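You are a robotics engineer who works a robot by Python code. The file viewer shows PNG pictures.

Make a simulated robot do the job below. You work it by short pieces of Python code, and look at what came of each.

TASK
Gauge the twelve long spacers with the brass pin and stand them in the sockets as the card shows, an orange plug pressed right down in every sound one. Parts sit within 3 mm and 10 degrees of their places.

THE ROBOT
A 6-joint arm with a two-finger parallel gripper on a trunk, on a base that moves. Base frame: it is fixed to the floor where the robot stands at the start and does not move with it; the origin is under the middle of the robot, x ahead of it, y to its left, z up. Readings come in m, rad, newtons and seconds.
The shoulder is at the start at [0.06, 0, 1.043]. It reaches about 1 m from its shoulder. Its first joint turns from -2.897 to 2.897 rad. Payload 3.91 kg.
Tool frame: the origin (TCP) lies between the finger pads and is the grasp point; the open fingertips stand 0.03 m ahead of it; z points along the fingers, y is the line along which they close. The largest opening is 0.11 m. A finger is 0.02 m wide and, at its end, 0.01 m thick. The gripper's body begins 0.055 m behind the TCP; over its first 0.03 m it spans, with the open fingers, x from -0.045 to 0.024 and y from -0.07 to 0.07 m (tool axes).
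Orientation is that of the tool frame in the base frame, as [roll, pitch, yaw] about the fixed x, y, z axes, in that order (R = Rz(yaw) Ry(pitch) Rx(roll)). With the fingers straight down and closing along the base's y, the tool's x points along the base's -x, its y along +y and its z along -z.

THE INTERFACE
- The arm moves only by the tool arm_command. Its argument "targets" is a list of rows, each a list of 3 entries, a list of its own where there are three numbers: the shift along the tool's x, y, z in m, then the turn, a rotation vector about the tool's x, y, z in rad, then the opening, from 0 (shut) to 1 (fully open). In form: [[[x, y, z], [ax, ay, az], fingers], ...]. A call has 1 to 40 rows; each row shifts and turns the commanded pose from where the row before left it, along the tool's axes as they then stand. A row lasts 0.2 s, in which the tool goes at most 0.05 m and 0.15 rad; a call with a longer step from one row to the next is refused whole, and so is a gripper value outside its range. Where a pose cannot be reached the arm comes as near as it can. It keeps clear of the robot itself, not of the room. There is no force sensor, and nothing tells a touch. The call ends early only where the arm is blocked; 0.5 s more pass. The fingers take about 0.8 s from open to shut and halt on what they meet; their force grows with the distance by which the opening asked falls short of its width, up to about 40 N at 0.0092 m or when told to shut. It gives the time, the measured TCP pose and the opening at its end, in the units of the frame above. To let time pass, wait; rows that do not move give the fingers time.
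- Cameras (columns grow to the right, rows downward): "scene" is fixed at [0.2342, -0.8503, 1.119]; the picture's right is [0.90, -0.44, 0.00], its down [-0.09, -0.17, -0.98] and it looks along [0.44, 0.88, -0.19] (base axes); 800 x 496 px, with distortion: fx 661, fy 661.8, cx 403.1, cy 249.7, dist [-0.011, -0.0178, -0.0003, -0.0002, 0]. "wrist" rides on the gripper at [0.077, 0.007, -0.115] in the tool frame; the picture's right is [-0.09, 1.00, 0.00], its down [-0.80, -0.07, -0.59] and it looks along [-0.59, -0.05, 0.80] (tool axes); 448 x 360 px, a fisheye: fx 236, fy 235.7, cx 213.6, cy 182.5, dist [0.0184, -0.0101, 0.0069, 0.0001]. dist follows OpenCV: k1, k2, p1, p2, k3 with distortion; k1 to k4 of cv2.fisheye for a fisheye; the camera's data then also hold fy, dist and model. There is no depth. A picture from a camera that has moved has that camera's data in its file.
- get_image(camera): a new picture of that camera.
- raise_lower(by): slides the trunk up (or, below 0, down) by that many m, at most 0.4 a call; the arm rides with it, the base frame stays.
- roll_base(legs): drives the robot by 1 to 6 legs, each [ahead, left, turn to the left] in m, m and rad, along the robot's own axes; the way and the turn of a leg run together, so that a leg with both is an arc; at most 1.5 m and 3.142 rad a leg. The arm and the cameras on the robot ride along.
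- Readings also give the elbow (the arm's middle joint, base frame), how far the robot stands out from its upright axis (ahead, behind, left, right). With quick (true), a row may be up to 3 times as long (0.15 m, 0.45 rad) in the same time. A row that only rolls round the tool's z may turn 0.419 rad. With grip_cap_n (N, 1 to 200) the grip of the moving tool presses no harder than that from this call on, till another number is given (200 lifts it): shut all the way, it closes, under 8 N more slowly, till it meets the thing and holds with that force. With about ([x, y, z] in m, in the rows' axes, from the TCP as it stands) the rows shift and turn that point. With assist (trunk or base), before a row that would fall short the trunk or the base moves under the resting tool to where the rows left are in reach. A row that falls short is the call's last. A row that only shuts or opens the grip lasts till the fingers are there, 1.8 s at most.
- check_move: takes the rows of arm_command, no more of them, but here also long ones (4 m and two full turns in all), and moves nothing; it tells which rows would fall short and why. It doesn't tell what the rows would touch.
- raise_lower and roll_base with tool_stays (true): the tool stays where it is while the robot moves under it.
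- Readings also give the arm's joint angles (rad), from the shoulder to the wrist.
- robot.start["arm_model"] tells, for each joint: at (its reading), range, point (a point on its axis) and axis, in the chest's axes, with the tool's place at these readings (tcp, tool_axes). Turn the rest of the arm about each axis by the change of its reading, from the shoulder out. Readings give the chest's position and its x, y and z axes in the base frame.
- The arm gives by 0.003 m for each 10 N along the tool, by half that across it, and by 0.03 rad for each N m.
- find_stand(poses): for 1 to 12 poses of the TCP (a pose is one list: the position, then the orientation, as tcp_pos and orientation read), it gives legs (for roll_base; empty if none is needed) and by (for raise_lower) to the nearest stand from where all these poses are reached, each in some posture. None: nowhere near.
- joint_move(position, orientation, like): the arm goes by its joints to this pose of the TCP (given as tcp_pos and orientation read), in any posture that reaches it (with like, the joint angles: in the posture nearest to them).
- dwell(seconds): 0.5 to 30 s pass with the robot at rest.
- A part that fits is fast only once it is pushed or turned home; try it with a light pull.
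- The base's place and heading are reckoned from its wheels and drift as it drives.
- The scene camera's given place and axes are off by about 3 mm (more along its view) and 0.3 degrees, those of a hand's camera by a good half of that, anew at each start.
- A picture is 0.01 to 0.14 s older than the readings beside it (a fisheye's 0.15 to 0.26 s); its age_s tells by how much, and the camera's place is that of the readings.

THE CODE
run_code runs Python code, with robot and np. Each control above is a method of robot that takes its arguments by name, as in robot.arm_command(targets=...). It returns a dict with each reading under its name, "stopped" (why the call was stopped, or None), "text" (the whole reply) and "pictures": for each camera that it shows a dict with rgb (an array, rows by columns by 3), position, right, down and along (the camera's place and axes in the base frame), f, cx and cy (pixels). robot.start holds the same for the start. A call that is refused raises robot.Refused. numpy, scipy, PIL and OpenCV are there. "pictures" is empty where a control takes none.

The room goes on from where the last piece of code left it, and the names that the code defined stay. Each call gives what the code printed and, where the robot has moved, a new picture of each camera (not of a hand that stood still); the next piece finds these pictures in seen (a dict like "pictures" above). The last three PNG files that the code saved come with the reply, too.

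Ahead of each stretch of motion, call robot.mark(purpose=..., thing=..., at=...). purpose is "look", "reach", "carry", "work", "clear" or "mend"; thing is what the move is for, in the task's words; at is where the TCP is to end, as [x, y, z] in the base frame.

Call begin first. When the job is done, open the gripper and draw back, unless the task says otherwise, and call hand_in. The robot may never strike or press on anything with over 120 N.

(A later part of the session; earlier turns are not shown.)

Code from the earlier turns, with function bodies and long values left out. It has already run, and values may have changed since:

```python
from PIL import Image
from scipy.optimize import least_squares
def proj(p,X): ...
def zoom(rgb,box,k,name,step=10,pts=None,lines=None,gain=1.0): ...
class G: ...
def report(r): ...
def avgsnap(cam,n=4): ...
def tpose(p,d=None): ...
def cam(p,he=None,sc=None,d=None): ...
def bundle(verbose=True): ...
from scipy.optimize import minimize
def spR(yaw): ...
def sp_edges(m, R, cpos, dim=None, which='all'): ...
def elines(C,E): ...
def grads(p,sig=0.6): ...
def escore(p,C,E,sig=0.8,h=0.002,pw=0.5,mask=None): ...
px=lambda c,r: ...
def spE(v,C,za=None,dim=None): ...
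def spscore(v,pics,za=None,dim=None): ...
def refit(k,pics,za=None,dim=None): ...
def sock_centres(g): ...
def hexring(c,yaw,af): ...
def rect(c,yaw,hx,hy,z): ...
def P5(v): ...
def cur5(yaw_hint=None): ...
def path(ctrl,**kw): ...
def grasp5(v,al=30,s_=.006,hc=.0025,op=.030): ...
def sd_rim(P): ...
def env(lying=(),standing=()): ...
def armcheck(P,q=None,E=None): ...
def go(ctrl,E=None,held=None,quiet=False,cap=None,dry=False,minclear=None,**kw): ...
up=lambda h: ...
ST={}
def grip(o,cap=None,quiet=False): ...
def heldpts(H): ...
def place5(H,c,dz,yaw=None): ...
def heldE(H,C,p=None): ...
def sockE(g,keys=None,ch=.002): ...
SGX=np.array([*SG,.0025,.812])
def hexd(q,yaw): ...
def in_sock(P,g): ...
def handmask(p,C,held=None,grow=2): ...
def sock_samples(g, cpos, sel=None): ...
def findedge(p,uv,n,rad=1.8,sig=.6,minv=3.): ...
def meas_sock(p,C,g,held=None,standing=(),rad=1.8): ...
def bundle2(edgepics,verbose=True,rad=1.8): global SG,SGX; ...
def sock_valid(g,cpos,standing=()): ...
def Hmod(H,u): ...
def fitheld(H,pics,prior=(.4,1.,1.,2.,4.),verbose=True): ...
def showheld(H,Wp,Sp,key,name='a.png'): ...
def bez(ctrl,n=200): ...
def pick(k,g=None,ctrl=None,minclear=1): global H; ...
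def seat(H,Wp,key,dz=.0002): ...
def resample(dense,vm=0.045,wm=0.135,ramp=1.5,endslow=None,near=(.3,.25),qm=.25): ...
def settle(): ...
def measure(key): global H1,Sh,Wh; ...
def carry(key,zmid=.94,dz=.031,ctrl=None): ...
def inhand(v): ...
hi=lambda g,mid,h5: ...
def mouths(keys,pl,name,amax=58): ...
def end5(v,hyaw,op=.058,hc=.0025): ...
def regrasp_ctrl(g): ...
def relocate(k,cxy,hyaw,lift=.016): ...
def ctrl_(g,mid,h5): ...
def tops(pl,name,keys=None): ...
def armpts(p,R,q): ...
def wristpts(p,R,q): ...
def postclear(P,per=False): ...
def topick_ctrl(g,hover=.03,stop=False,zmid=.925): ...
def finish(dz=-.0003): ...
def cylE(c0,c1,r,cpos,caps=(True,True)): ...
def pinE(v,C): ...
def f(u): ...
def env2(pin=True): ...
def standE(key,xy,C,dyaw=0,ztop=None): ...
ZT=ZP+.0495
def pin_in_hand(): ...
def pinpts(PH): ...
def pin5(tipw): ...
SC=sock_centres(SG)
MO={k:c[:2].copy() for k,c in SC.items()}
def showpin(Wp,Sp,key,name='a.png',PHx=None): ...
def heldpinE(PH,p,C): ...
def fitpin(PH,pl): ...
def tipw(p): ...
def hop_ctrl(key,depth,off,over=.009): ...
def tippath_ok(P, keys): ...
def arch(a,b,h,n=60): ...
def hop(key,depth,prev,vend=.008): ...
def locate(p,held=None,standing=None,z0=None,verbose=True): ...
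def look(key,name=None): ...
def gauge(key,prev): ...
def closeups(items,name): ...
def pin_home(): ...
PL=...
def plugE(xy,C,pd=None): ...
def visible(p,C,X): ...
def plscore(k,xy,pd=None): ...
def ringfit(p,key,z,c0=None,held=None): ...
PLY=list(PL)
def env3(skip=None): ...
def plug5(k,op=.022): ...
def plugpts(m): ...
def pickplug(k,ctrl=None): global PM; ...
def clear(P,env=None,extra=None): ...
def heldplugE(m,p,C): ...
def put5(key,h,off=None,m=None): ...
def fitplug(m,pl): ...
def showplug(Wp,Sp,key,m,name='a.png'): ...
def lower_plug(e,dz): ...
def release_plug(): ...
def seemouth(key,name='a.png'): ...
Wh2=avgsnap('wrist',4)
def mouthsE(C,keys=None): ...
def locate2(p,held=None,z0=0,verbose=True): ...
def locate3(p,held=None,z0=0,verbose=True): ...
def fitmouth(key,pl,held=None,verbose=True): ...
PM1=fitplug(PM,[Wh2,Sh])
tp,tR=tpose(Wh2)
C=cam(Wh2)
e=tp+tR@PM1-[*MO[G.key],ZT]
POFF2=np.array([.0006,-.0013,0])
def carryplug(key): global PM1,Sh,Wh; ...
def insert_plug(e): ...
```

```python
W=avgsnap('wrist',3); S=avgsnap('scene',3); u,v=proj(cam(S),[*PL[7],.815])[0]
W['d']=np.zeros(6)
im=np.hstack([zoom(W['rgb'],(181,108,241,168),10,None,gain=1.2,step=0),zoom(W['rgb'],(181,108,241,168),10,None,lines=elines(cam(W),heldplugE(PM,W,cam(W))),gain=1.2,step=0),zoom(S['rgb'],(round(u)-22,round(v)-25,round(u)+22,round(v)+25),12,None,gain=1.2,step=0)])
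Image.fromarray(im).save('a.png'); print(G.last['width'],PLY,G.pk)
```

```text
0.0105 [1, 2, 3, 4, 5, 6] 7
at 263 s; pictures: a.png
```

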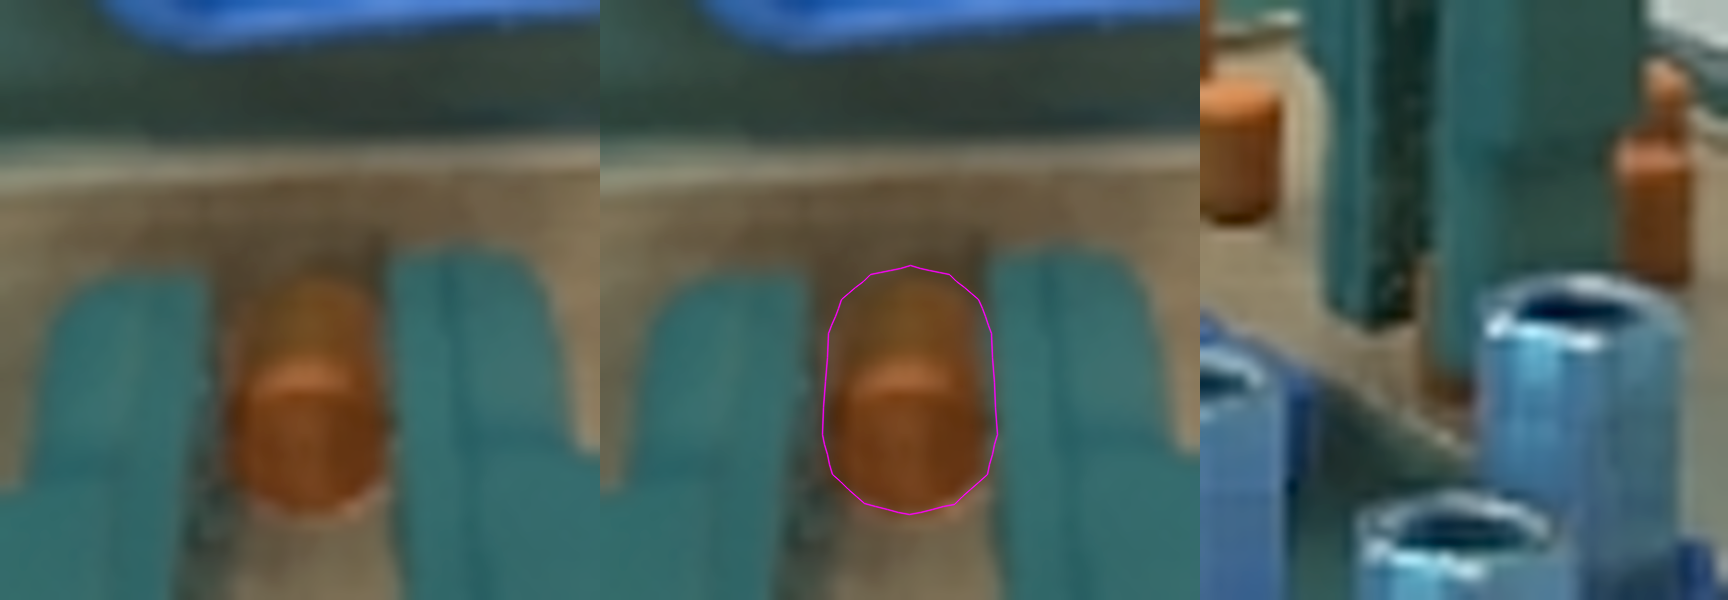

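```python
def pickplug(k,ctrl=None):
    global PM
    g=plug5(k); c=cur5()
    if ctrl is None:
        a=c+up(.035); a[5]=.022; mid=(c+g)/2; mid[2]=.905; mid[5]=.022; ctrl=[a,mid,g+up(.065),g+up(.03),g]
    robot.mark(purpose='reach',thing='orange plug',at=P5(g)[0].tolist())
    go(ctrl,env3(k),minclear=1.5,quiet=True); grip(0,30); PLY.remove(k); G.pk=k
    PM=np.array([0,.0003,.03+.0083]); assert .0098<G.last['width']<.0135
e=carryplug((2,2))
```

```text
t 266.6 tcp [ 0.6565 -0.3193  0.9058] err mm [-0.3 -2.   0.5] rot err deg [-0.1   0.11  0.08] w 0.0105 q [ 0.39  1.08  0.87 -0.    1.19 -0.48] chest z 1.0424 
pose offset [ 0.04 -1.24  0.7  -3.31  1.2   0.9 ] n 220 rms 0.31
plug in hand [-0.02  0.03 -0.23]
(2, 2) mouth shift [-1.11 -0.67] off socket [-1.29 -0.95]
plug bottom - mouth [-0.59 -0.03  6.94]
at 267 s; pictures: scene, wrist, a.png
```

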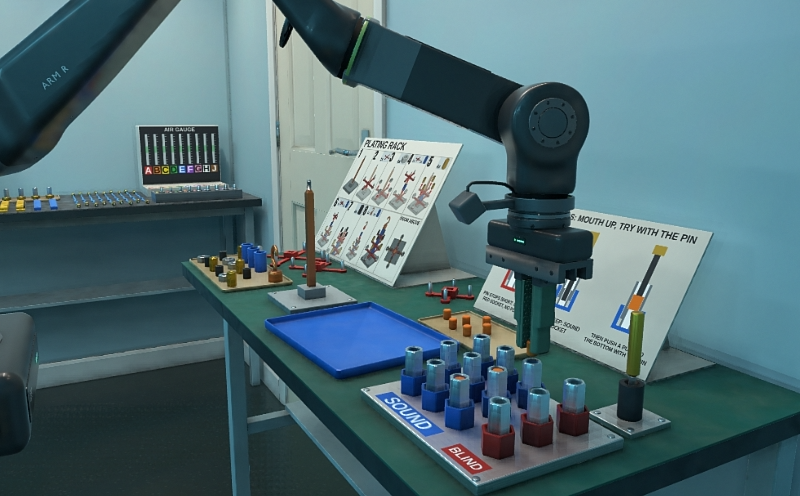

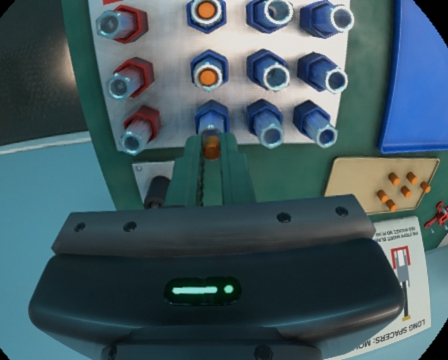

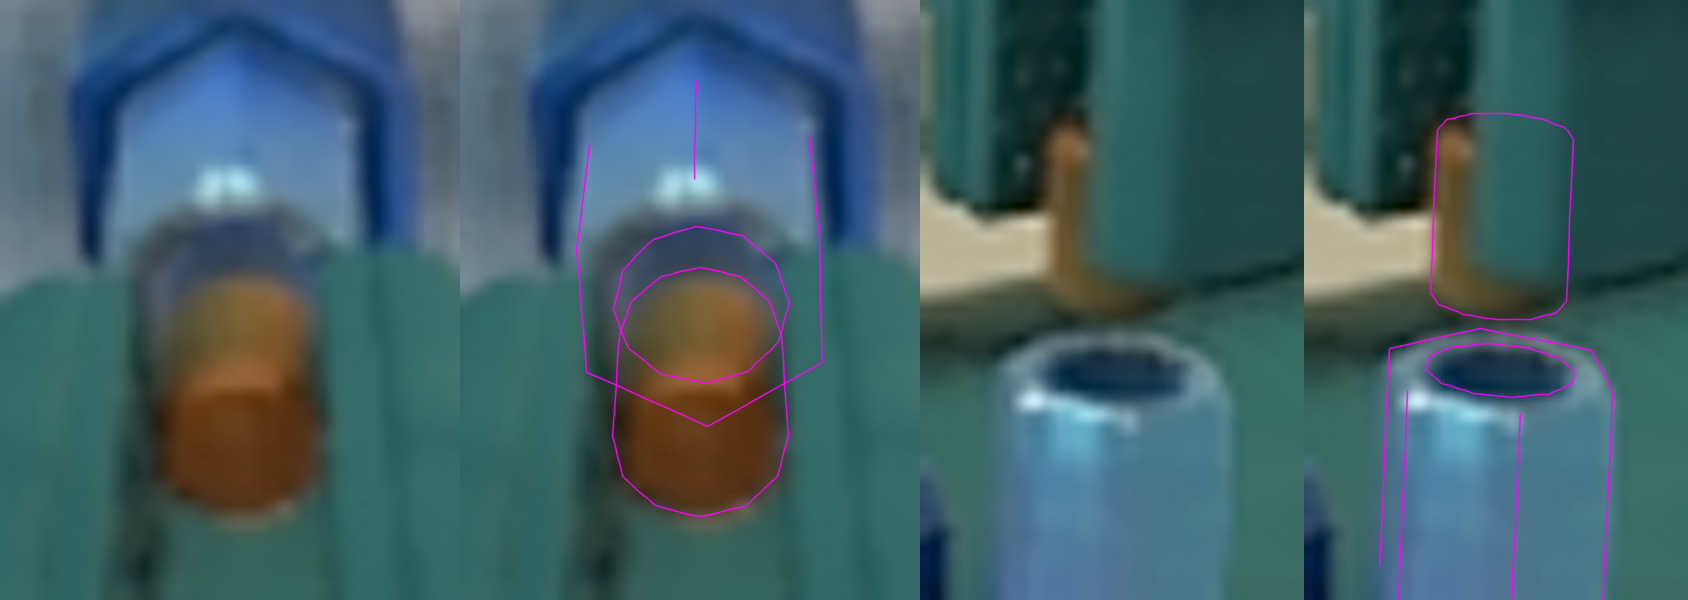

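```python
def insert_plug(e,dz=.012):
    lower_plug(e,dz); sh=G.last['tcp_pos'][2]-G.cp[2]
    S=avgsnap('scene',1); u,v=proj(cam(S),[*MO[G.key],ZT+.006])[0]
    zoom(S['rgb'],(round(u)-22,round(v)-25,round(u)+22,round(v)+25),12,'c.png',gain=1.2,step=0)
    assert sh<.0016,sh
    release_plug()
insert_plug(np.array([-.0001,.0003]),.0128); seemouth(G.key,'b.png');
```

```text
t 267.9 tcp [ 0.6574 -0.318   0.8917] err mm [ 0.5 -0.4 -0.8] rot err deg [-0.1   0.11  0.08] w 0.0108 q [ 0.39  1.1   0.87 -0.    1.17 -0.48] chest z 1.0424
at 269 s; pictures: scene, wrist, c.png, b.png
```

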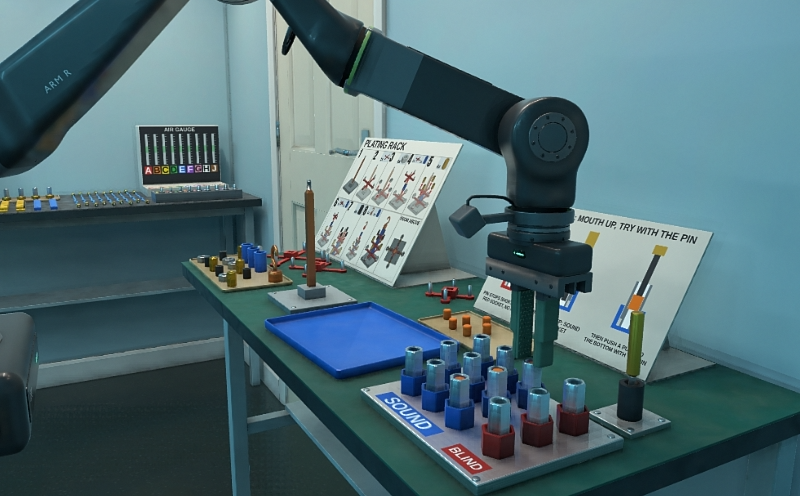

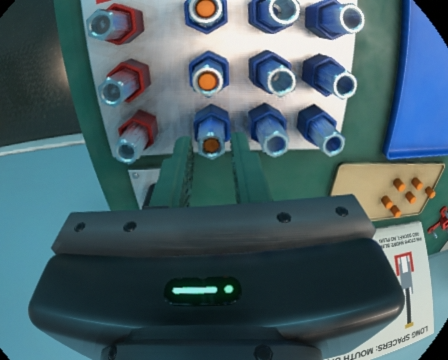

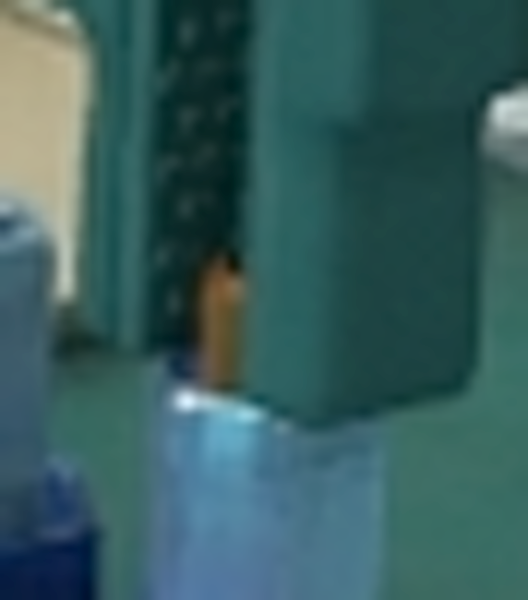

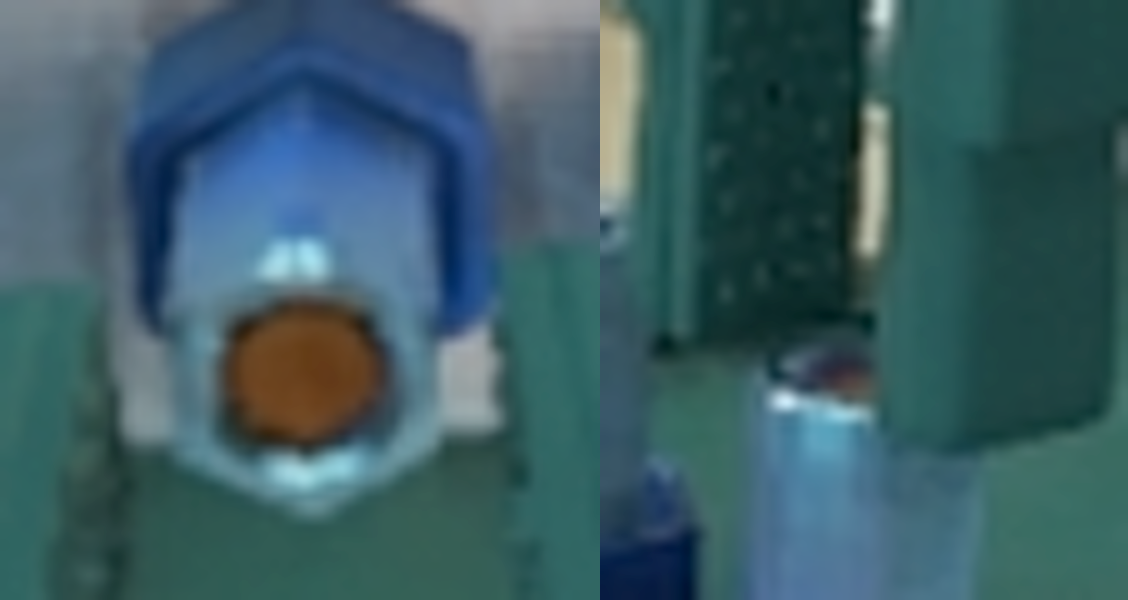

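```python
pickplug(6); e=carryplug((1,0))
```

```text
t 272.4 tcp [ 0.7561 -0.0813  0.8424] err mm [-1.2 -1.3  0.1] rot err deg [-0.14 -0.13  0.02] w 0.0112 q [ 0.02  1.22  0.77 -0.    1.16 -0.11] chest z 1.0419 
t 275.8 tcp [ 0.5624 -0.2761  0.9066] err mm [-0.2 -1.1  1.3] rot err deg [-0.14 -0.13  0.02] w 0.0112 q [ 0.39  0.88  1.29 -0.    0.97 -0.47] chest z 1.0419 
pose offset [ 0.22 -0.98  0.7  -3.72  0.76  1.03] n 127 rms 0.38
plug in hand [-0.22 -0.01  0.47]
(1, 0) mouth shift [ 0.06 -0.46] off socket [-0.26 -0.26]
plug bottom - mouth [-0.19  0.18  6.23]
at 276 s; pictures: scene, wrist, a.png
```

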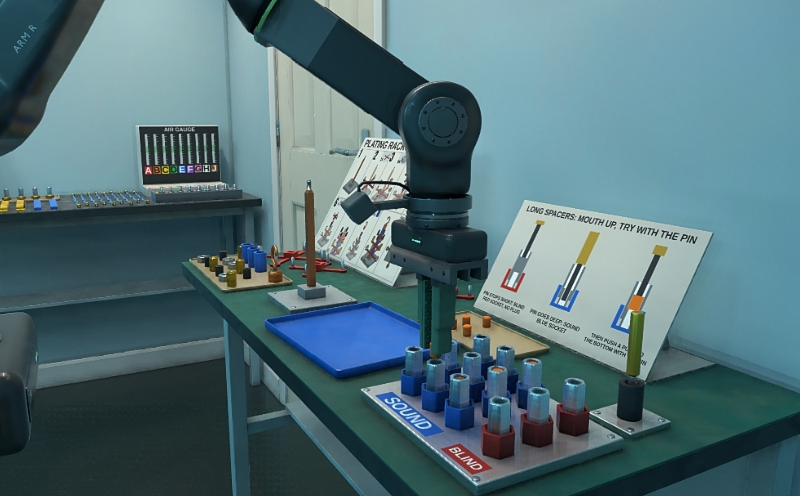

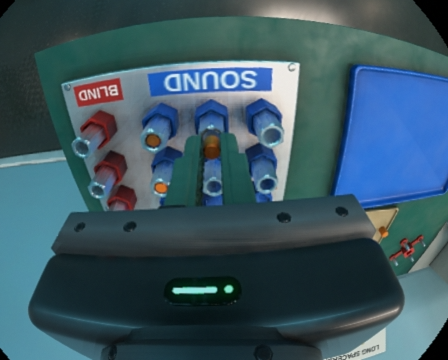

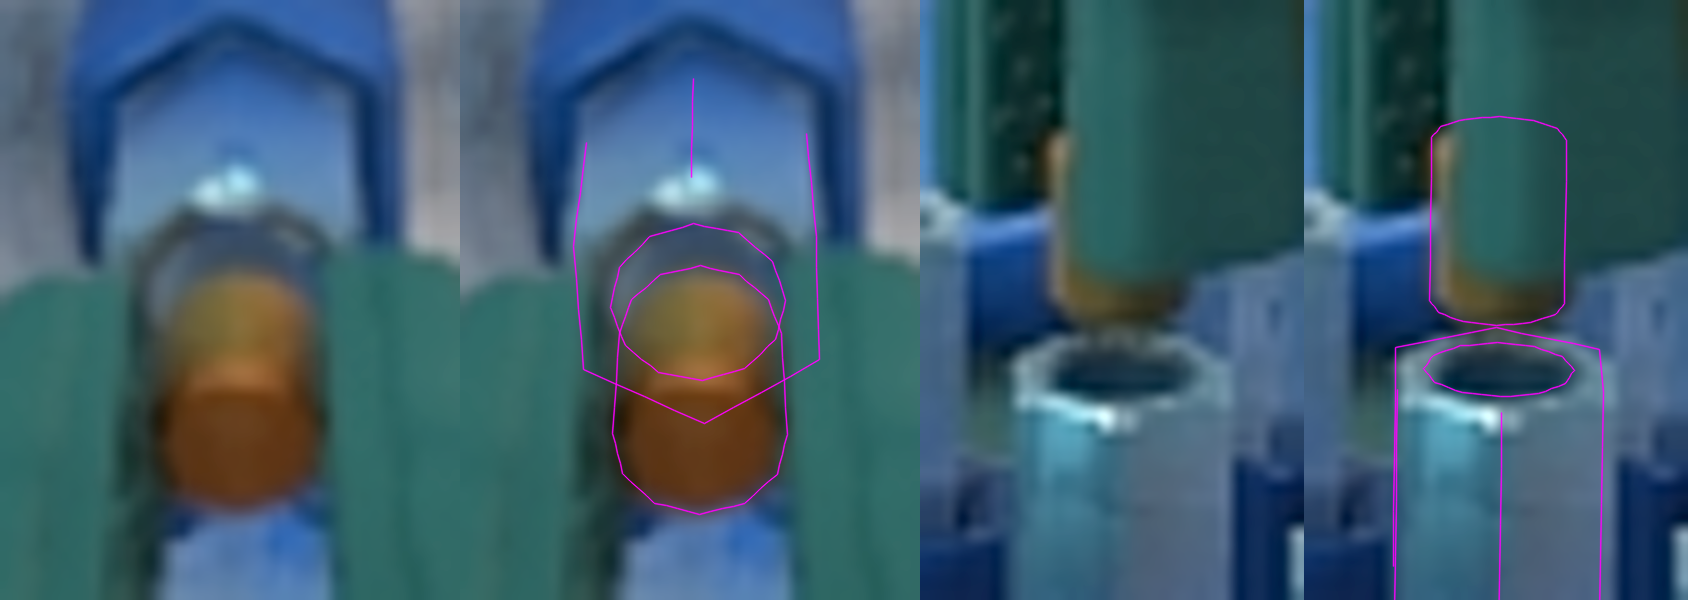

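```python
insert_plug(np.array([-.0001,.0005]),.0125); seemouth(G.key,'b.png');
```

```text
t 277.2 tcp [ 0.5623 -0.278   0.8921] err mm [-0.4 -2.5 -0.7] rot err deg [-0.14 -0.13  0.02] w 0.0112 q [ 0.39  0.9   1.3  -0.    0.94 -0.47] chest z 1.0419
at 278 s; pictures: scene, wrist, c.png, b.png
```

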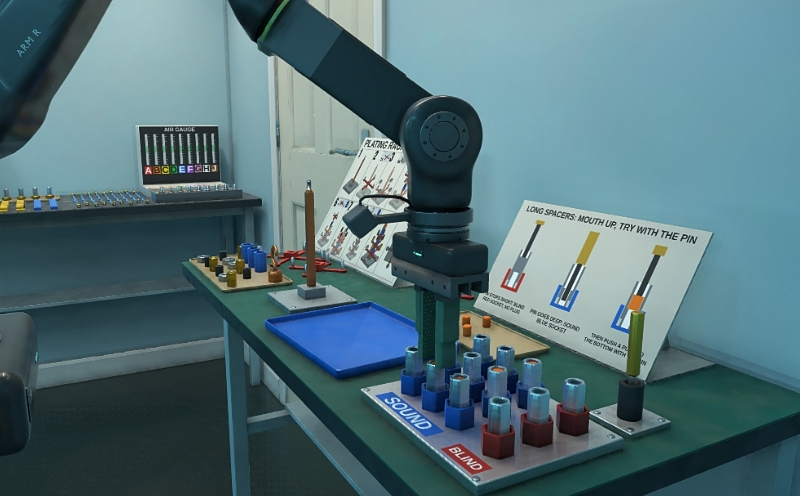

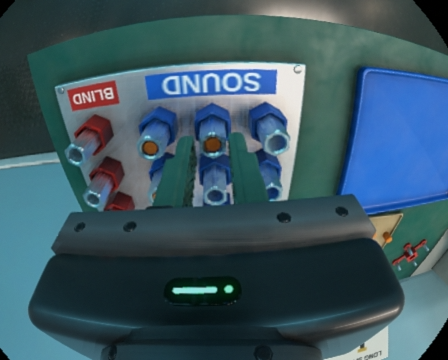

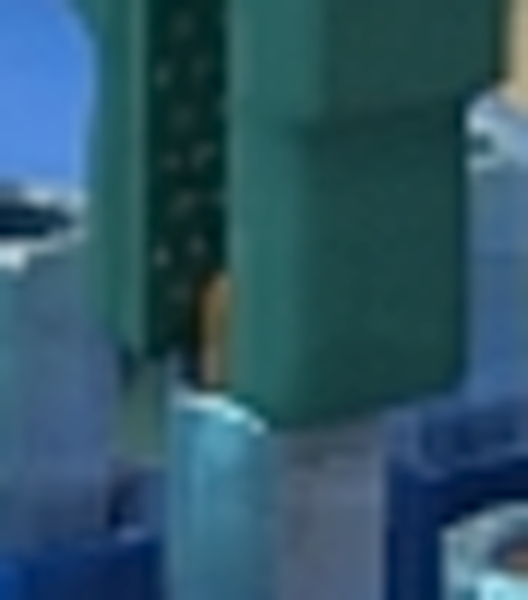

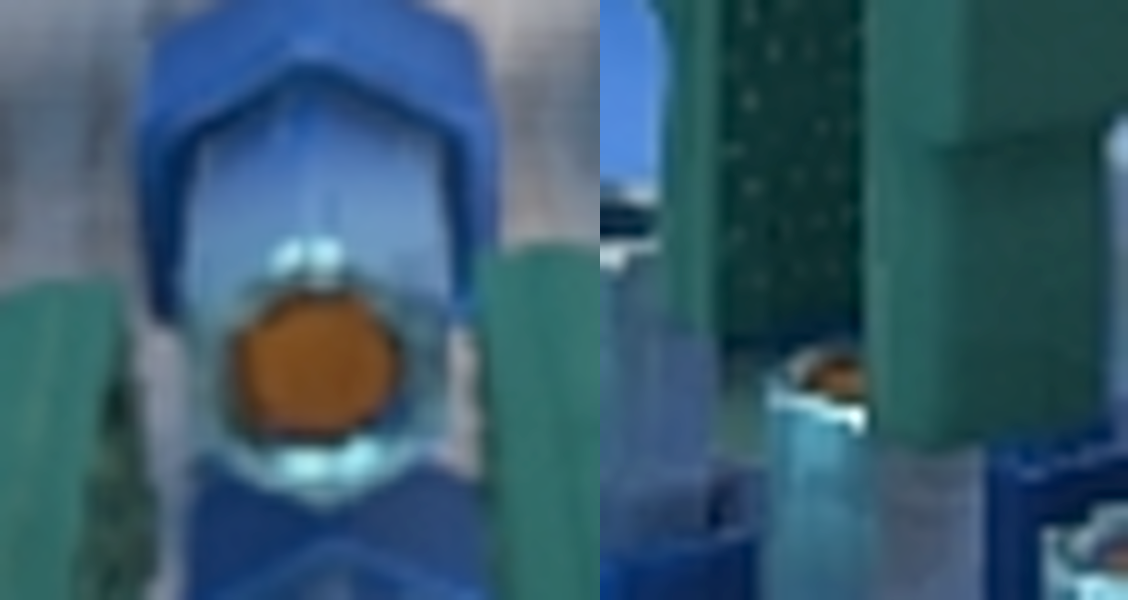

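```python
pickplug(5); e=carryplug((1,1))
```

```text
t 282.3 tcp [ 0.7285 -0.0744  0.8423] err mm [ 0.7 -1.6  0. ] rot err deg [-0.25 -0.14  0.02] w 0.0109 q [ 0.01  1.15  0.91 -0.    1.07 -0.1 ] chest z 1.0421 
t 285.9 tcp [ 0.608  -0.2763  0.9063] err mm [-0.9 -2.9  1. ] rot err deg [-0.25 -0.14  0.02] w 0.0109 q [ 0.36  0.95  1.14 -0.    1.05 -0.44] chest z 1.0427 
pose offset [ 0.37 -1.7   1.29 -4.55  0.51  1.39] n 189 rms 0.33
plug in hand [-0.88 -0.18  0.19]
(1, 1) mouth shift [ 0.02 -0.06] off socket [ 0.04 -0.3 ]
plug bottom - mouth [ 0.65 -0.68  7.1 ]
at 286 s; pictures: scene, wrist, a.png
```

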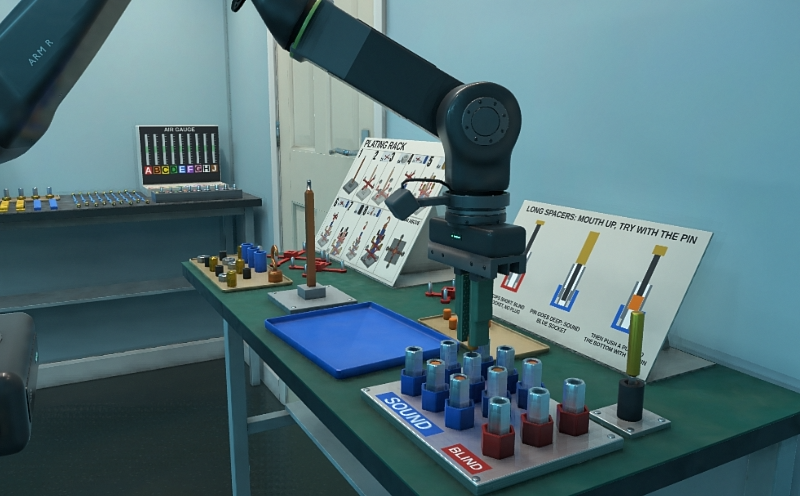

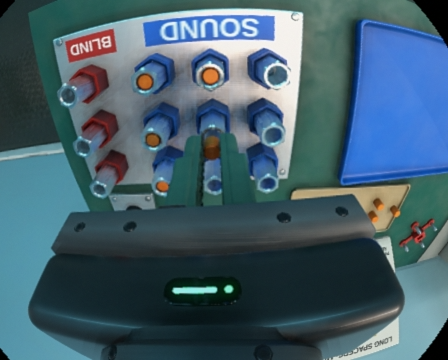

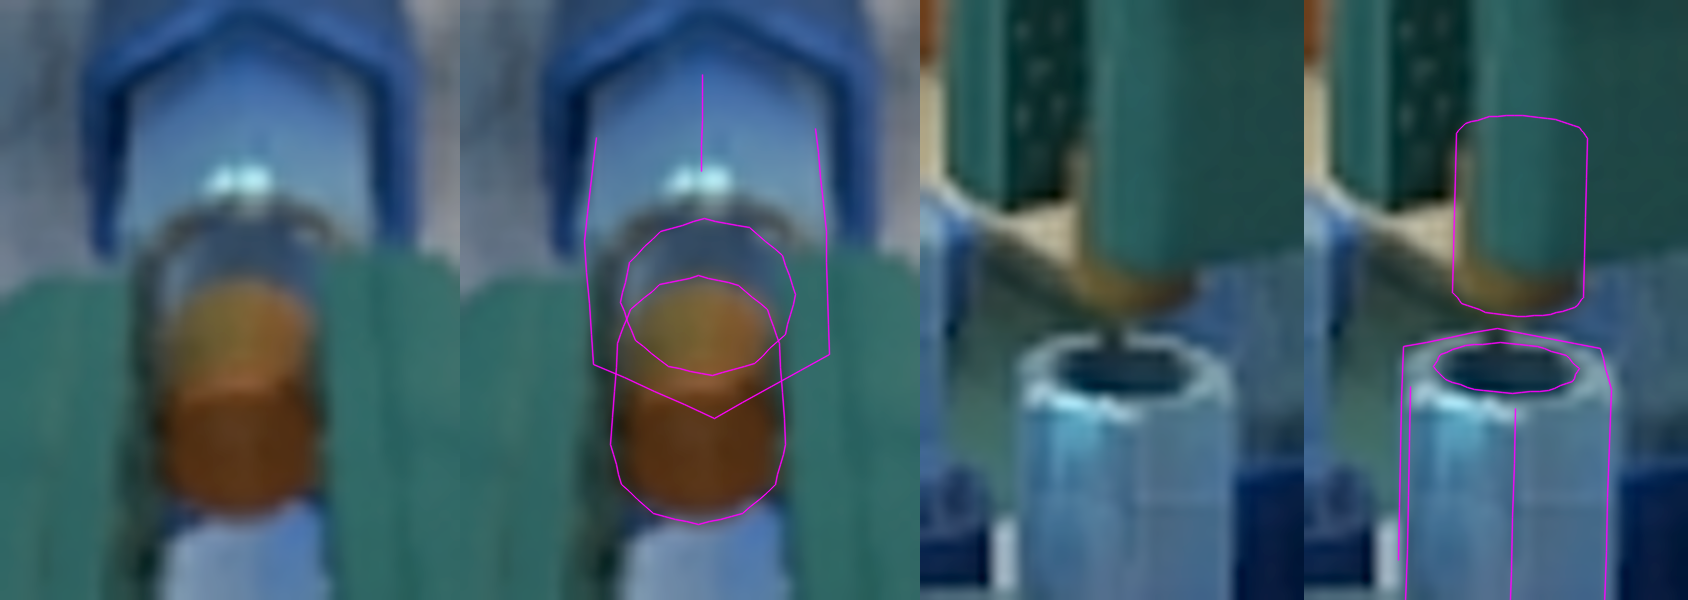

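```python
insert_plug(np.array([.0005,-.0004]),.0128); seemouth(G.key,'b.png');
```

```text
t 287.2 tcp [ 0.6087 -0.2747  0.8909] err mm [ 0.3 -1.7 -1.6] rot err deg [-0.14 -0.13  0.02] w 0.0109 q [ 0.36  0.97  1.15 -0.    1.02 -0.44] chest z 1.0427
at 288 s; pictures: scene, wrist, c.png, b.png
```

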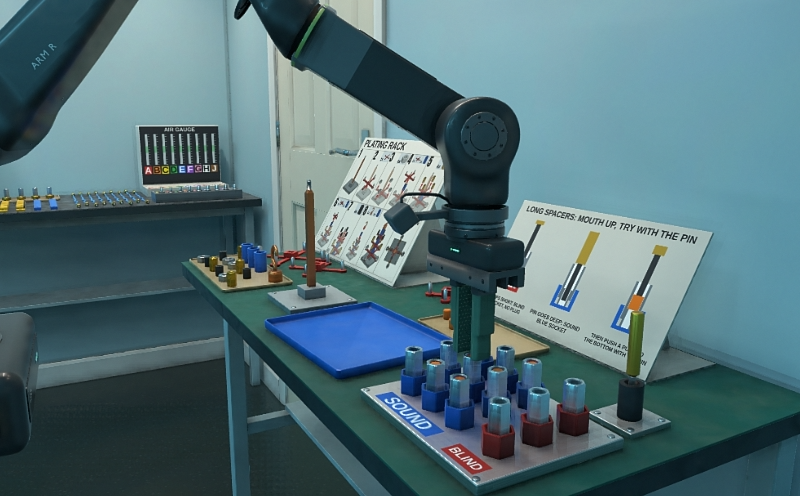

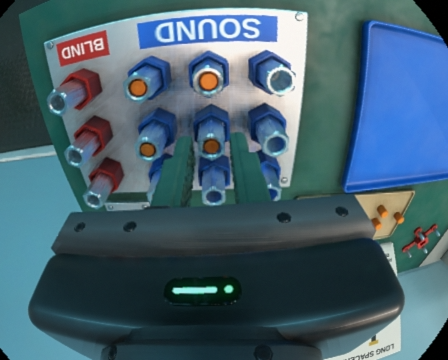

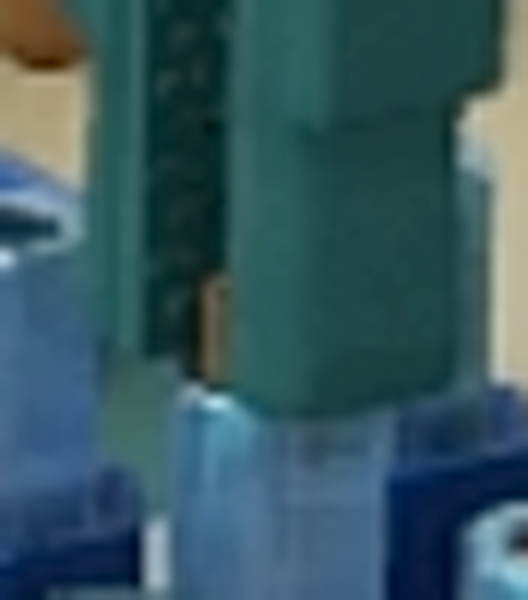

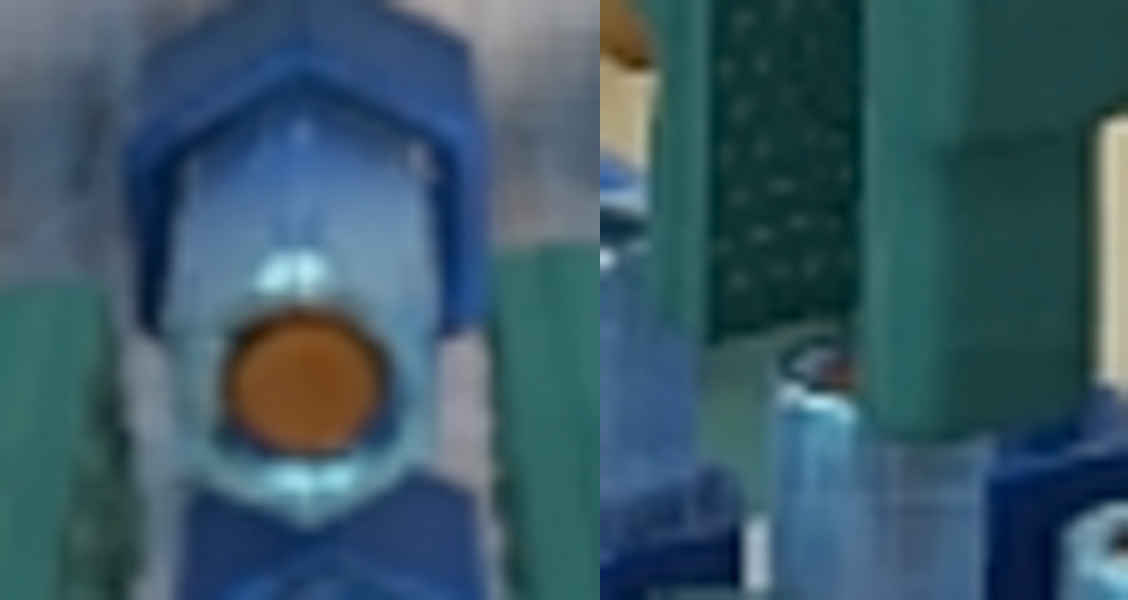

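```python
pickplug(4); e=carryplug((1,2))
```

```text
t 292.7 tcp [ 0.7752 -0.0512  0.8417] err mm [-1.3 -1.1 -0.6] rot err deg [-0.53 -0.22 -0.04] w 0.011 q [-0.02  1.25  0.68 -0.01  1.2  -0.06] chest z 1.042 
t 296.5 tcp [ 0.6548 -0.2749  0.9046] err mm [ 0.2 -3.4 -0.7] rot err deg [-0.22  0.1   0.13] w 0.011 q [ 0.33  1.03  0.97 -0.    1.14 -0.42] chest z 1.0418 
pose offset [ 0.21 -1.36  0.11 -3.54  1.    2.78] n 218 rms 0.3
plug in hand [-0.18 -0.06 -0.03]
(1, 2) mouth shift [-1.88 -0.41] off socket [-2.19 -0.86]
plug bottom - mouth [-0.25 -0.24  6.13]
at 297 s; pictures: scene, wrist, a.png
```

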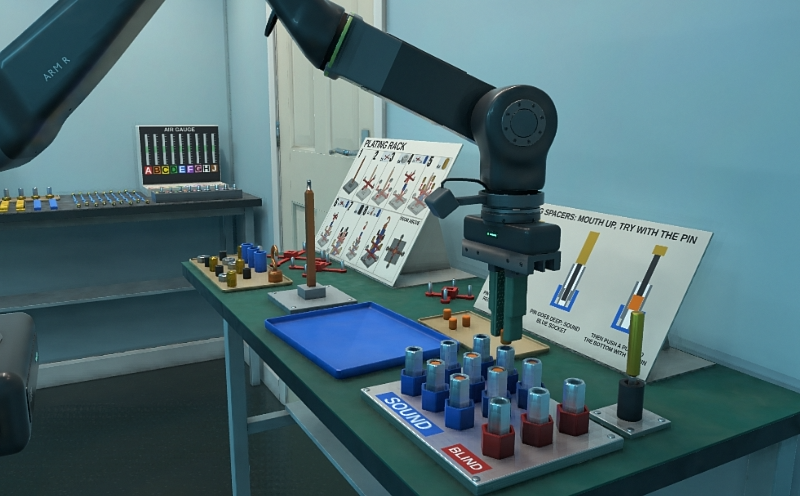

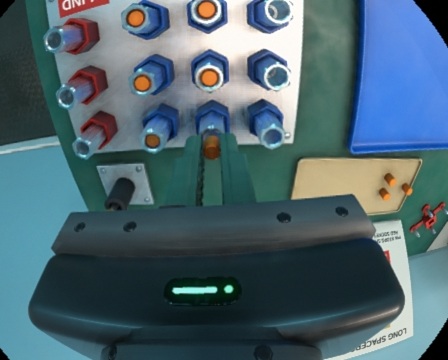

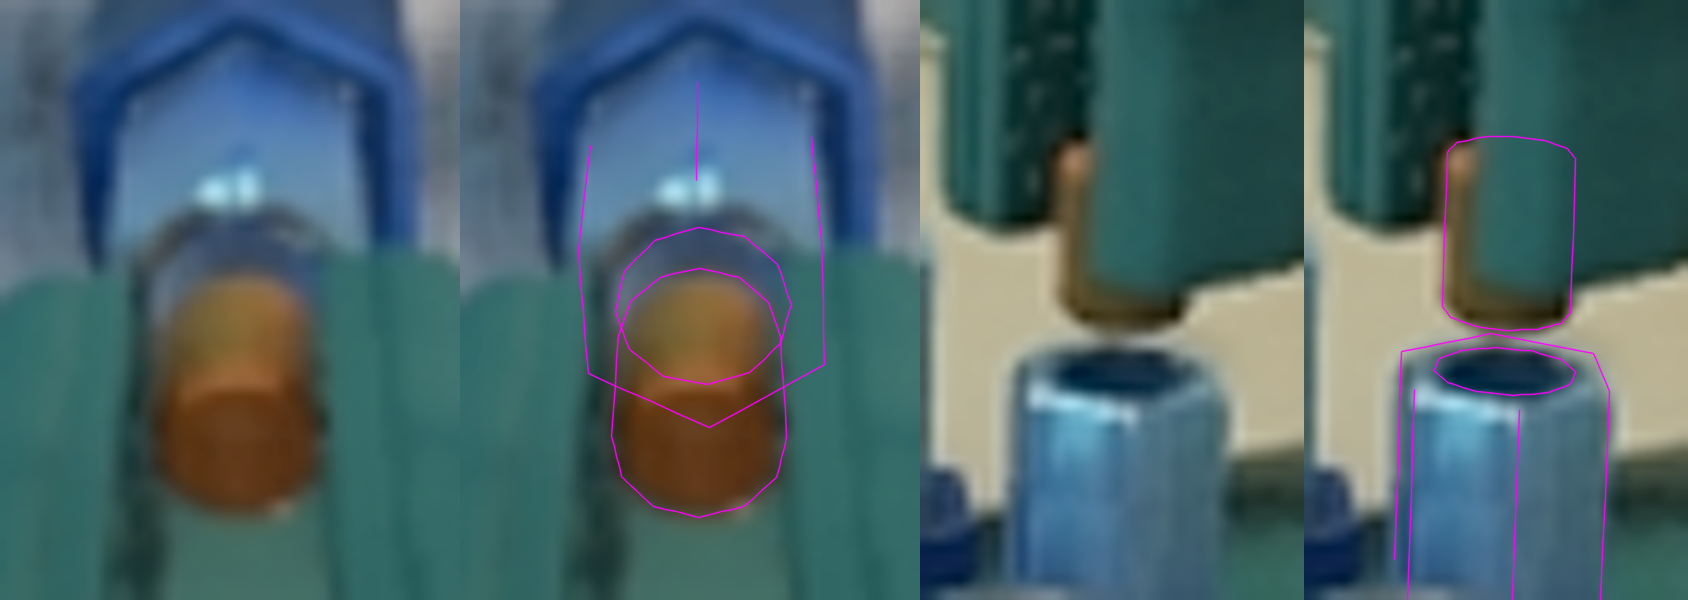

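```python
insert_plug(np.array([.0001,.0001]),.012); seemouth(G.key,'b.png');
```

```text
t 297.7 tcp [ 0.6534 -0.2729  0.894 ] err mm [-1.1 -1.3  0.7] rot err deg [-0.22  0.1   0.13] w 0.011 q [ 0.33  1.04  0.98 -0.    1.12 -0.42] chest z 1.0418
at 299 s; pictures: scene, wrist, c.png, b.png
```

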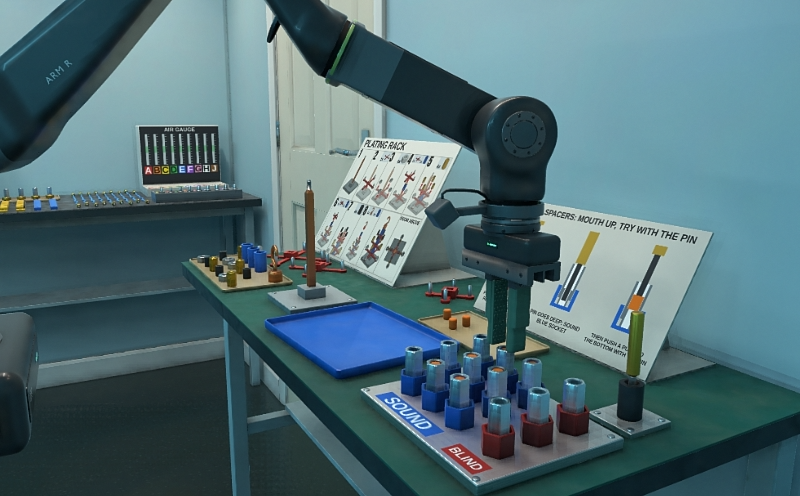

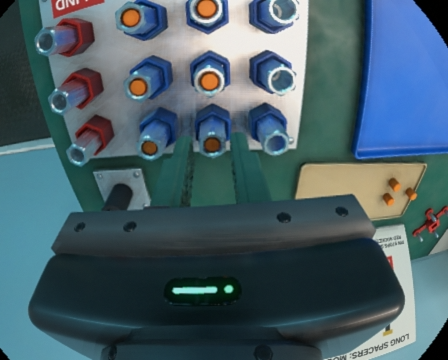

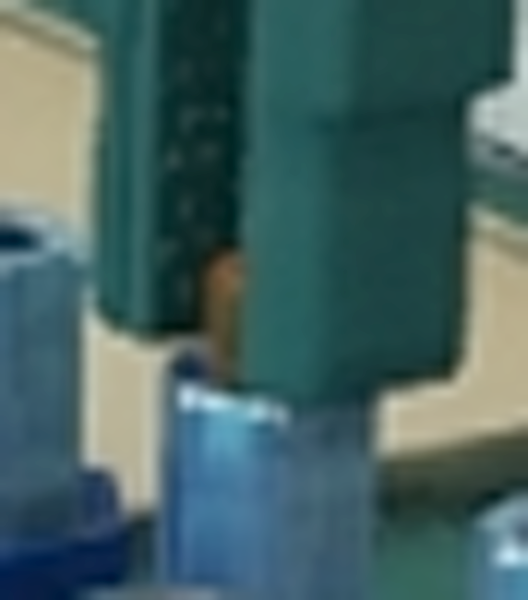

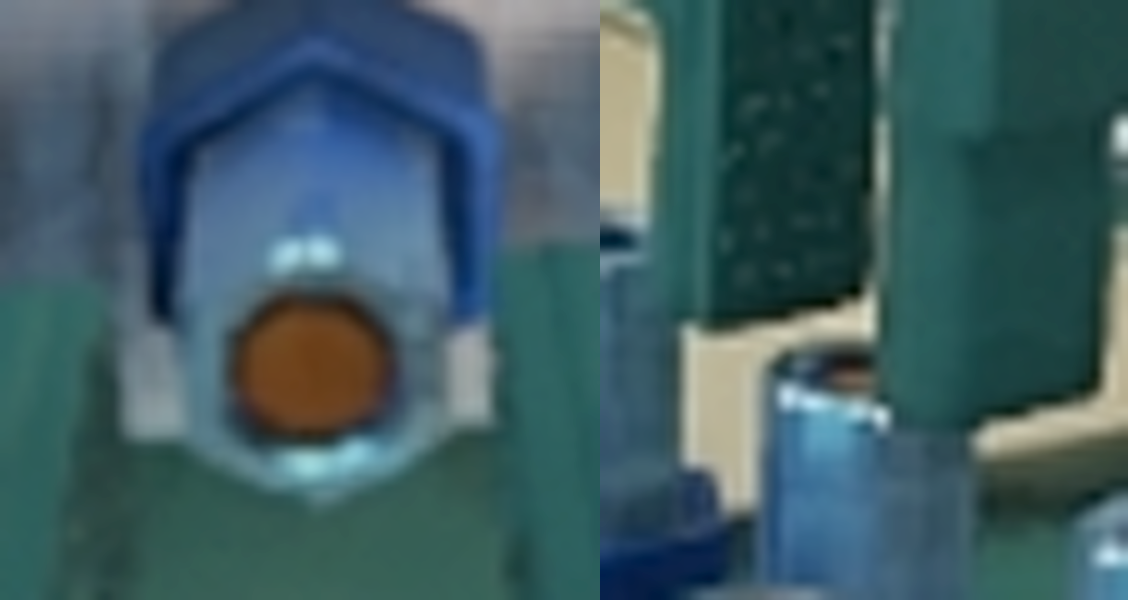

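```python
pickplug(2); e=carryplug((0,0))
```

```text
t 303.2 tcp [ 0.7258 -0.0386  0.8412] err mm [-0.1 -3.  -1.1] rot err deg [-0.38 -0.03  0.13] w 0.0108 q [-0.04  1.14  0.93 -0.01  1.06 -0.04] chest z 1.042 
t 306.7 tcp [ 0.5607 -0.2322  0.9046] err mm [ 0.4 -3.1 -0.7] rot err deg [-0.26 -0.08  0.19] w 0.0108 q [ 0.31  0.84  1.37 -0.01  0.92 -0.4 ] chest z 1.0417 
pose offset [ 0.19 -1.76 -0.46 -2.78  0.5   1.35] n 158 rms 0.44
plug in hand [-0.83 -0.11 -0.06]
(0, 0) mouth shift [-0.19 -0.56] off socket [-0.67 -0.49]
plug bottom - mouth [ 0.4 -0.6  5.6]
at 307 s; pictures: scene, wrist, a.png
```

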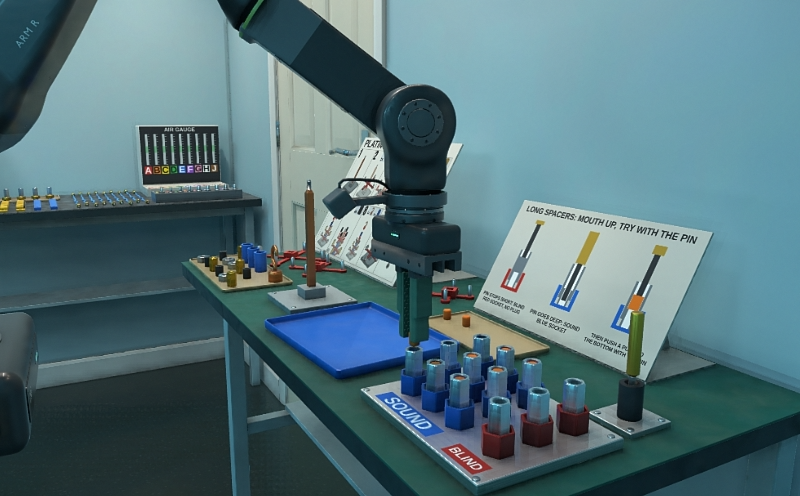

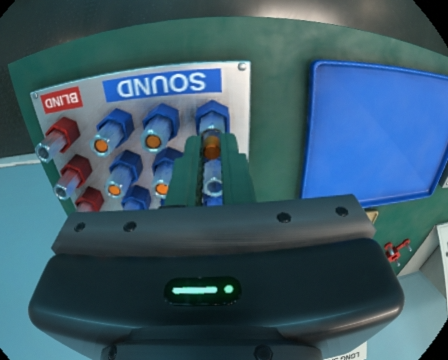

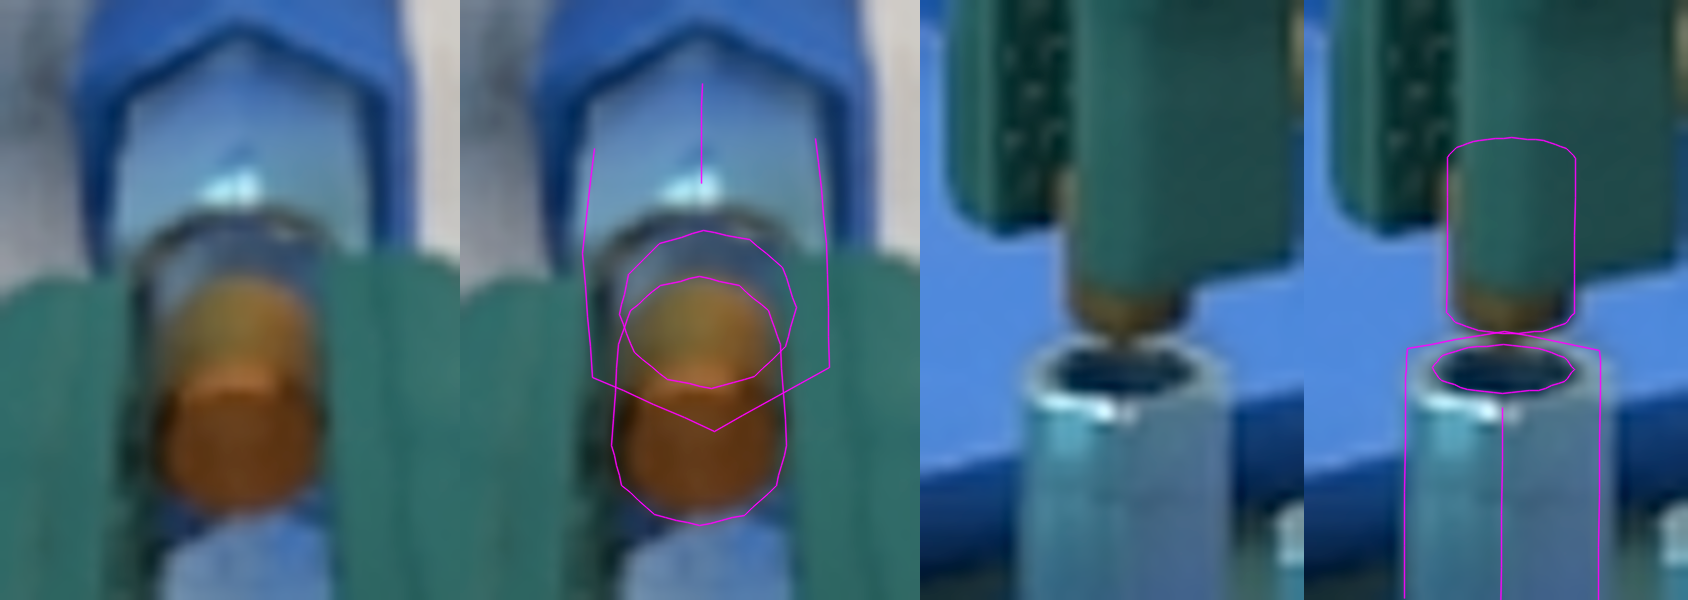

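```python
insert_plug(np.array([.0003,-.0001]),.0118); seemouth(G.key,'b.png');
```

```text
t 308.2 tcp [ 0.56   -0.2329  0.892 ] err mm [-0.  -3.9 -1.5] rot err deg [-0.38  0.02  0.02] w 0.0108 q [ 0.31  0.86  1.38 -0.01  0.9  -0.4 ] chest z 1.0417
at 309 s; pictures: scene, wrist, c.png, b.png
```

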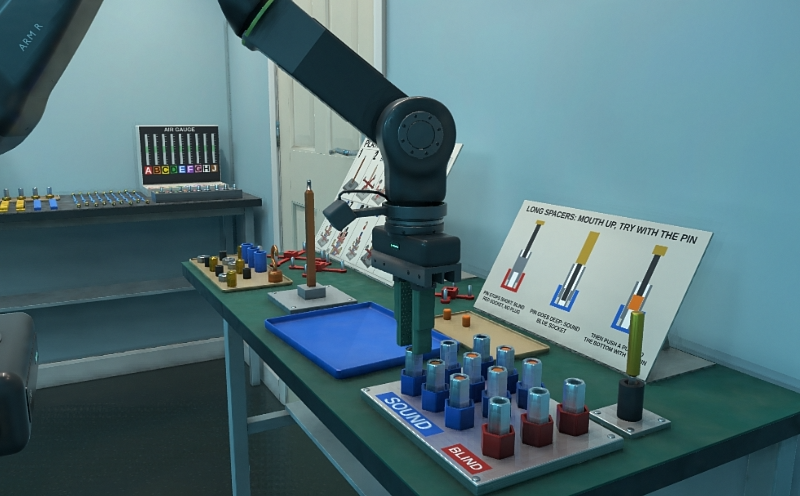

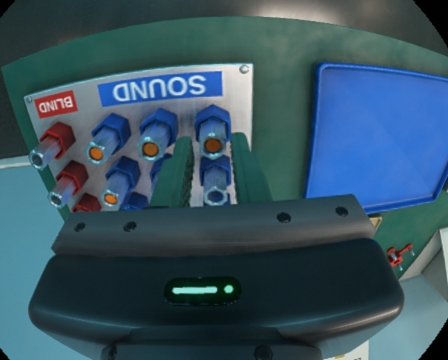

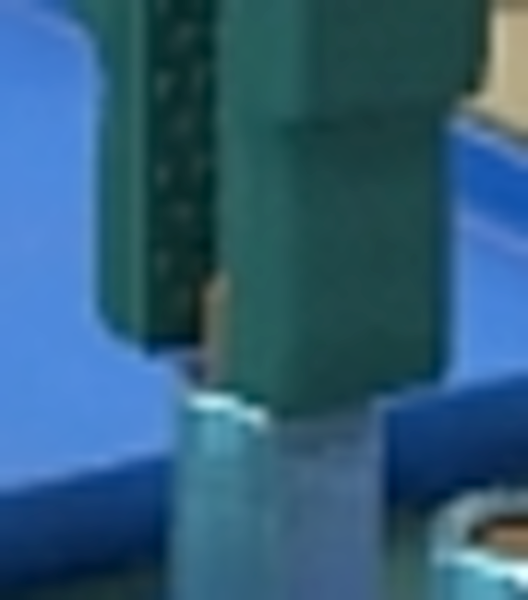

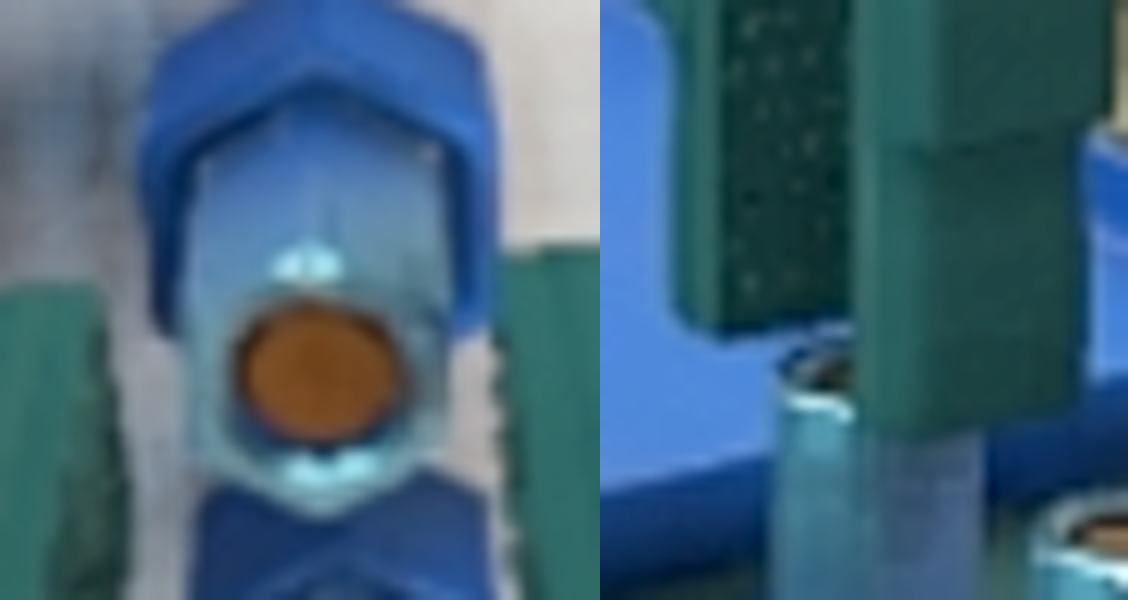

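```python
pickplug(3); e=carryplug((0,1))
```

```text
t 312.9 tcp [ 0.7493 -0.0352  0.8404] err mm [-1.6 -1.9 -1.9] rot err deg [-0.04  0.11  0.08] w 0.0111 q [-0.04  1.2   0.81  0.    1.13 -0.04] chest z 1.0428 
t 316.8 tcp [ 0.606  -0.2281  0.9061] err mm [-0.6 -1.1  0.8] rot err deg [-0.16  0.16  0.13] w 0.0111 q [ 0.28  0.91  1.23 -0.01  1.   -0.37] chest z 1.0426 
pose offset [-0.36 -0.44  0.58 -2.88  1.73  2.19] n 205 rms 0.31
plug in hand [-1.02 -0.03 -0.73]
(0, 1) mouth shift [-0.44 -0.5 ] off socket [-0.65 -0.41]
plug bottom - mouth [-0.    0.81  7.31]
at 317 s; pictures: scene, wrist, a.png
```

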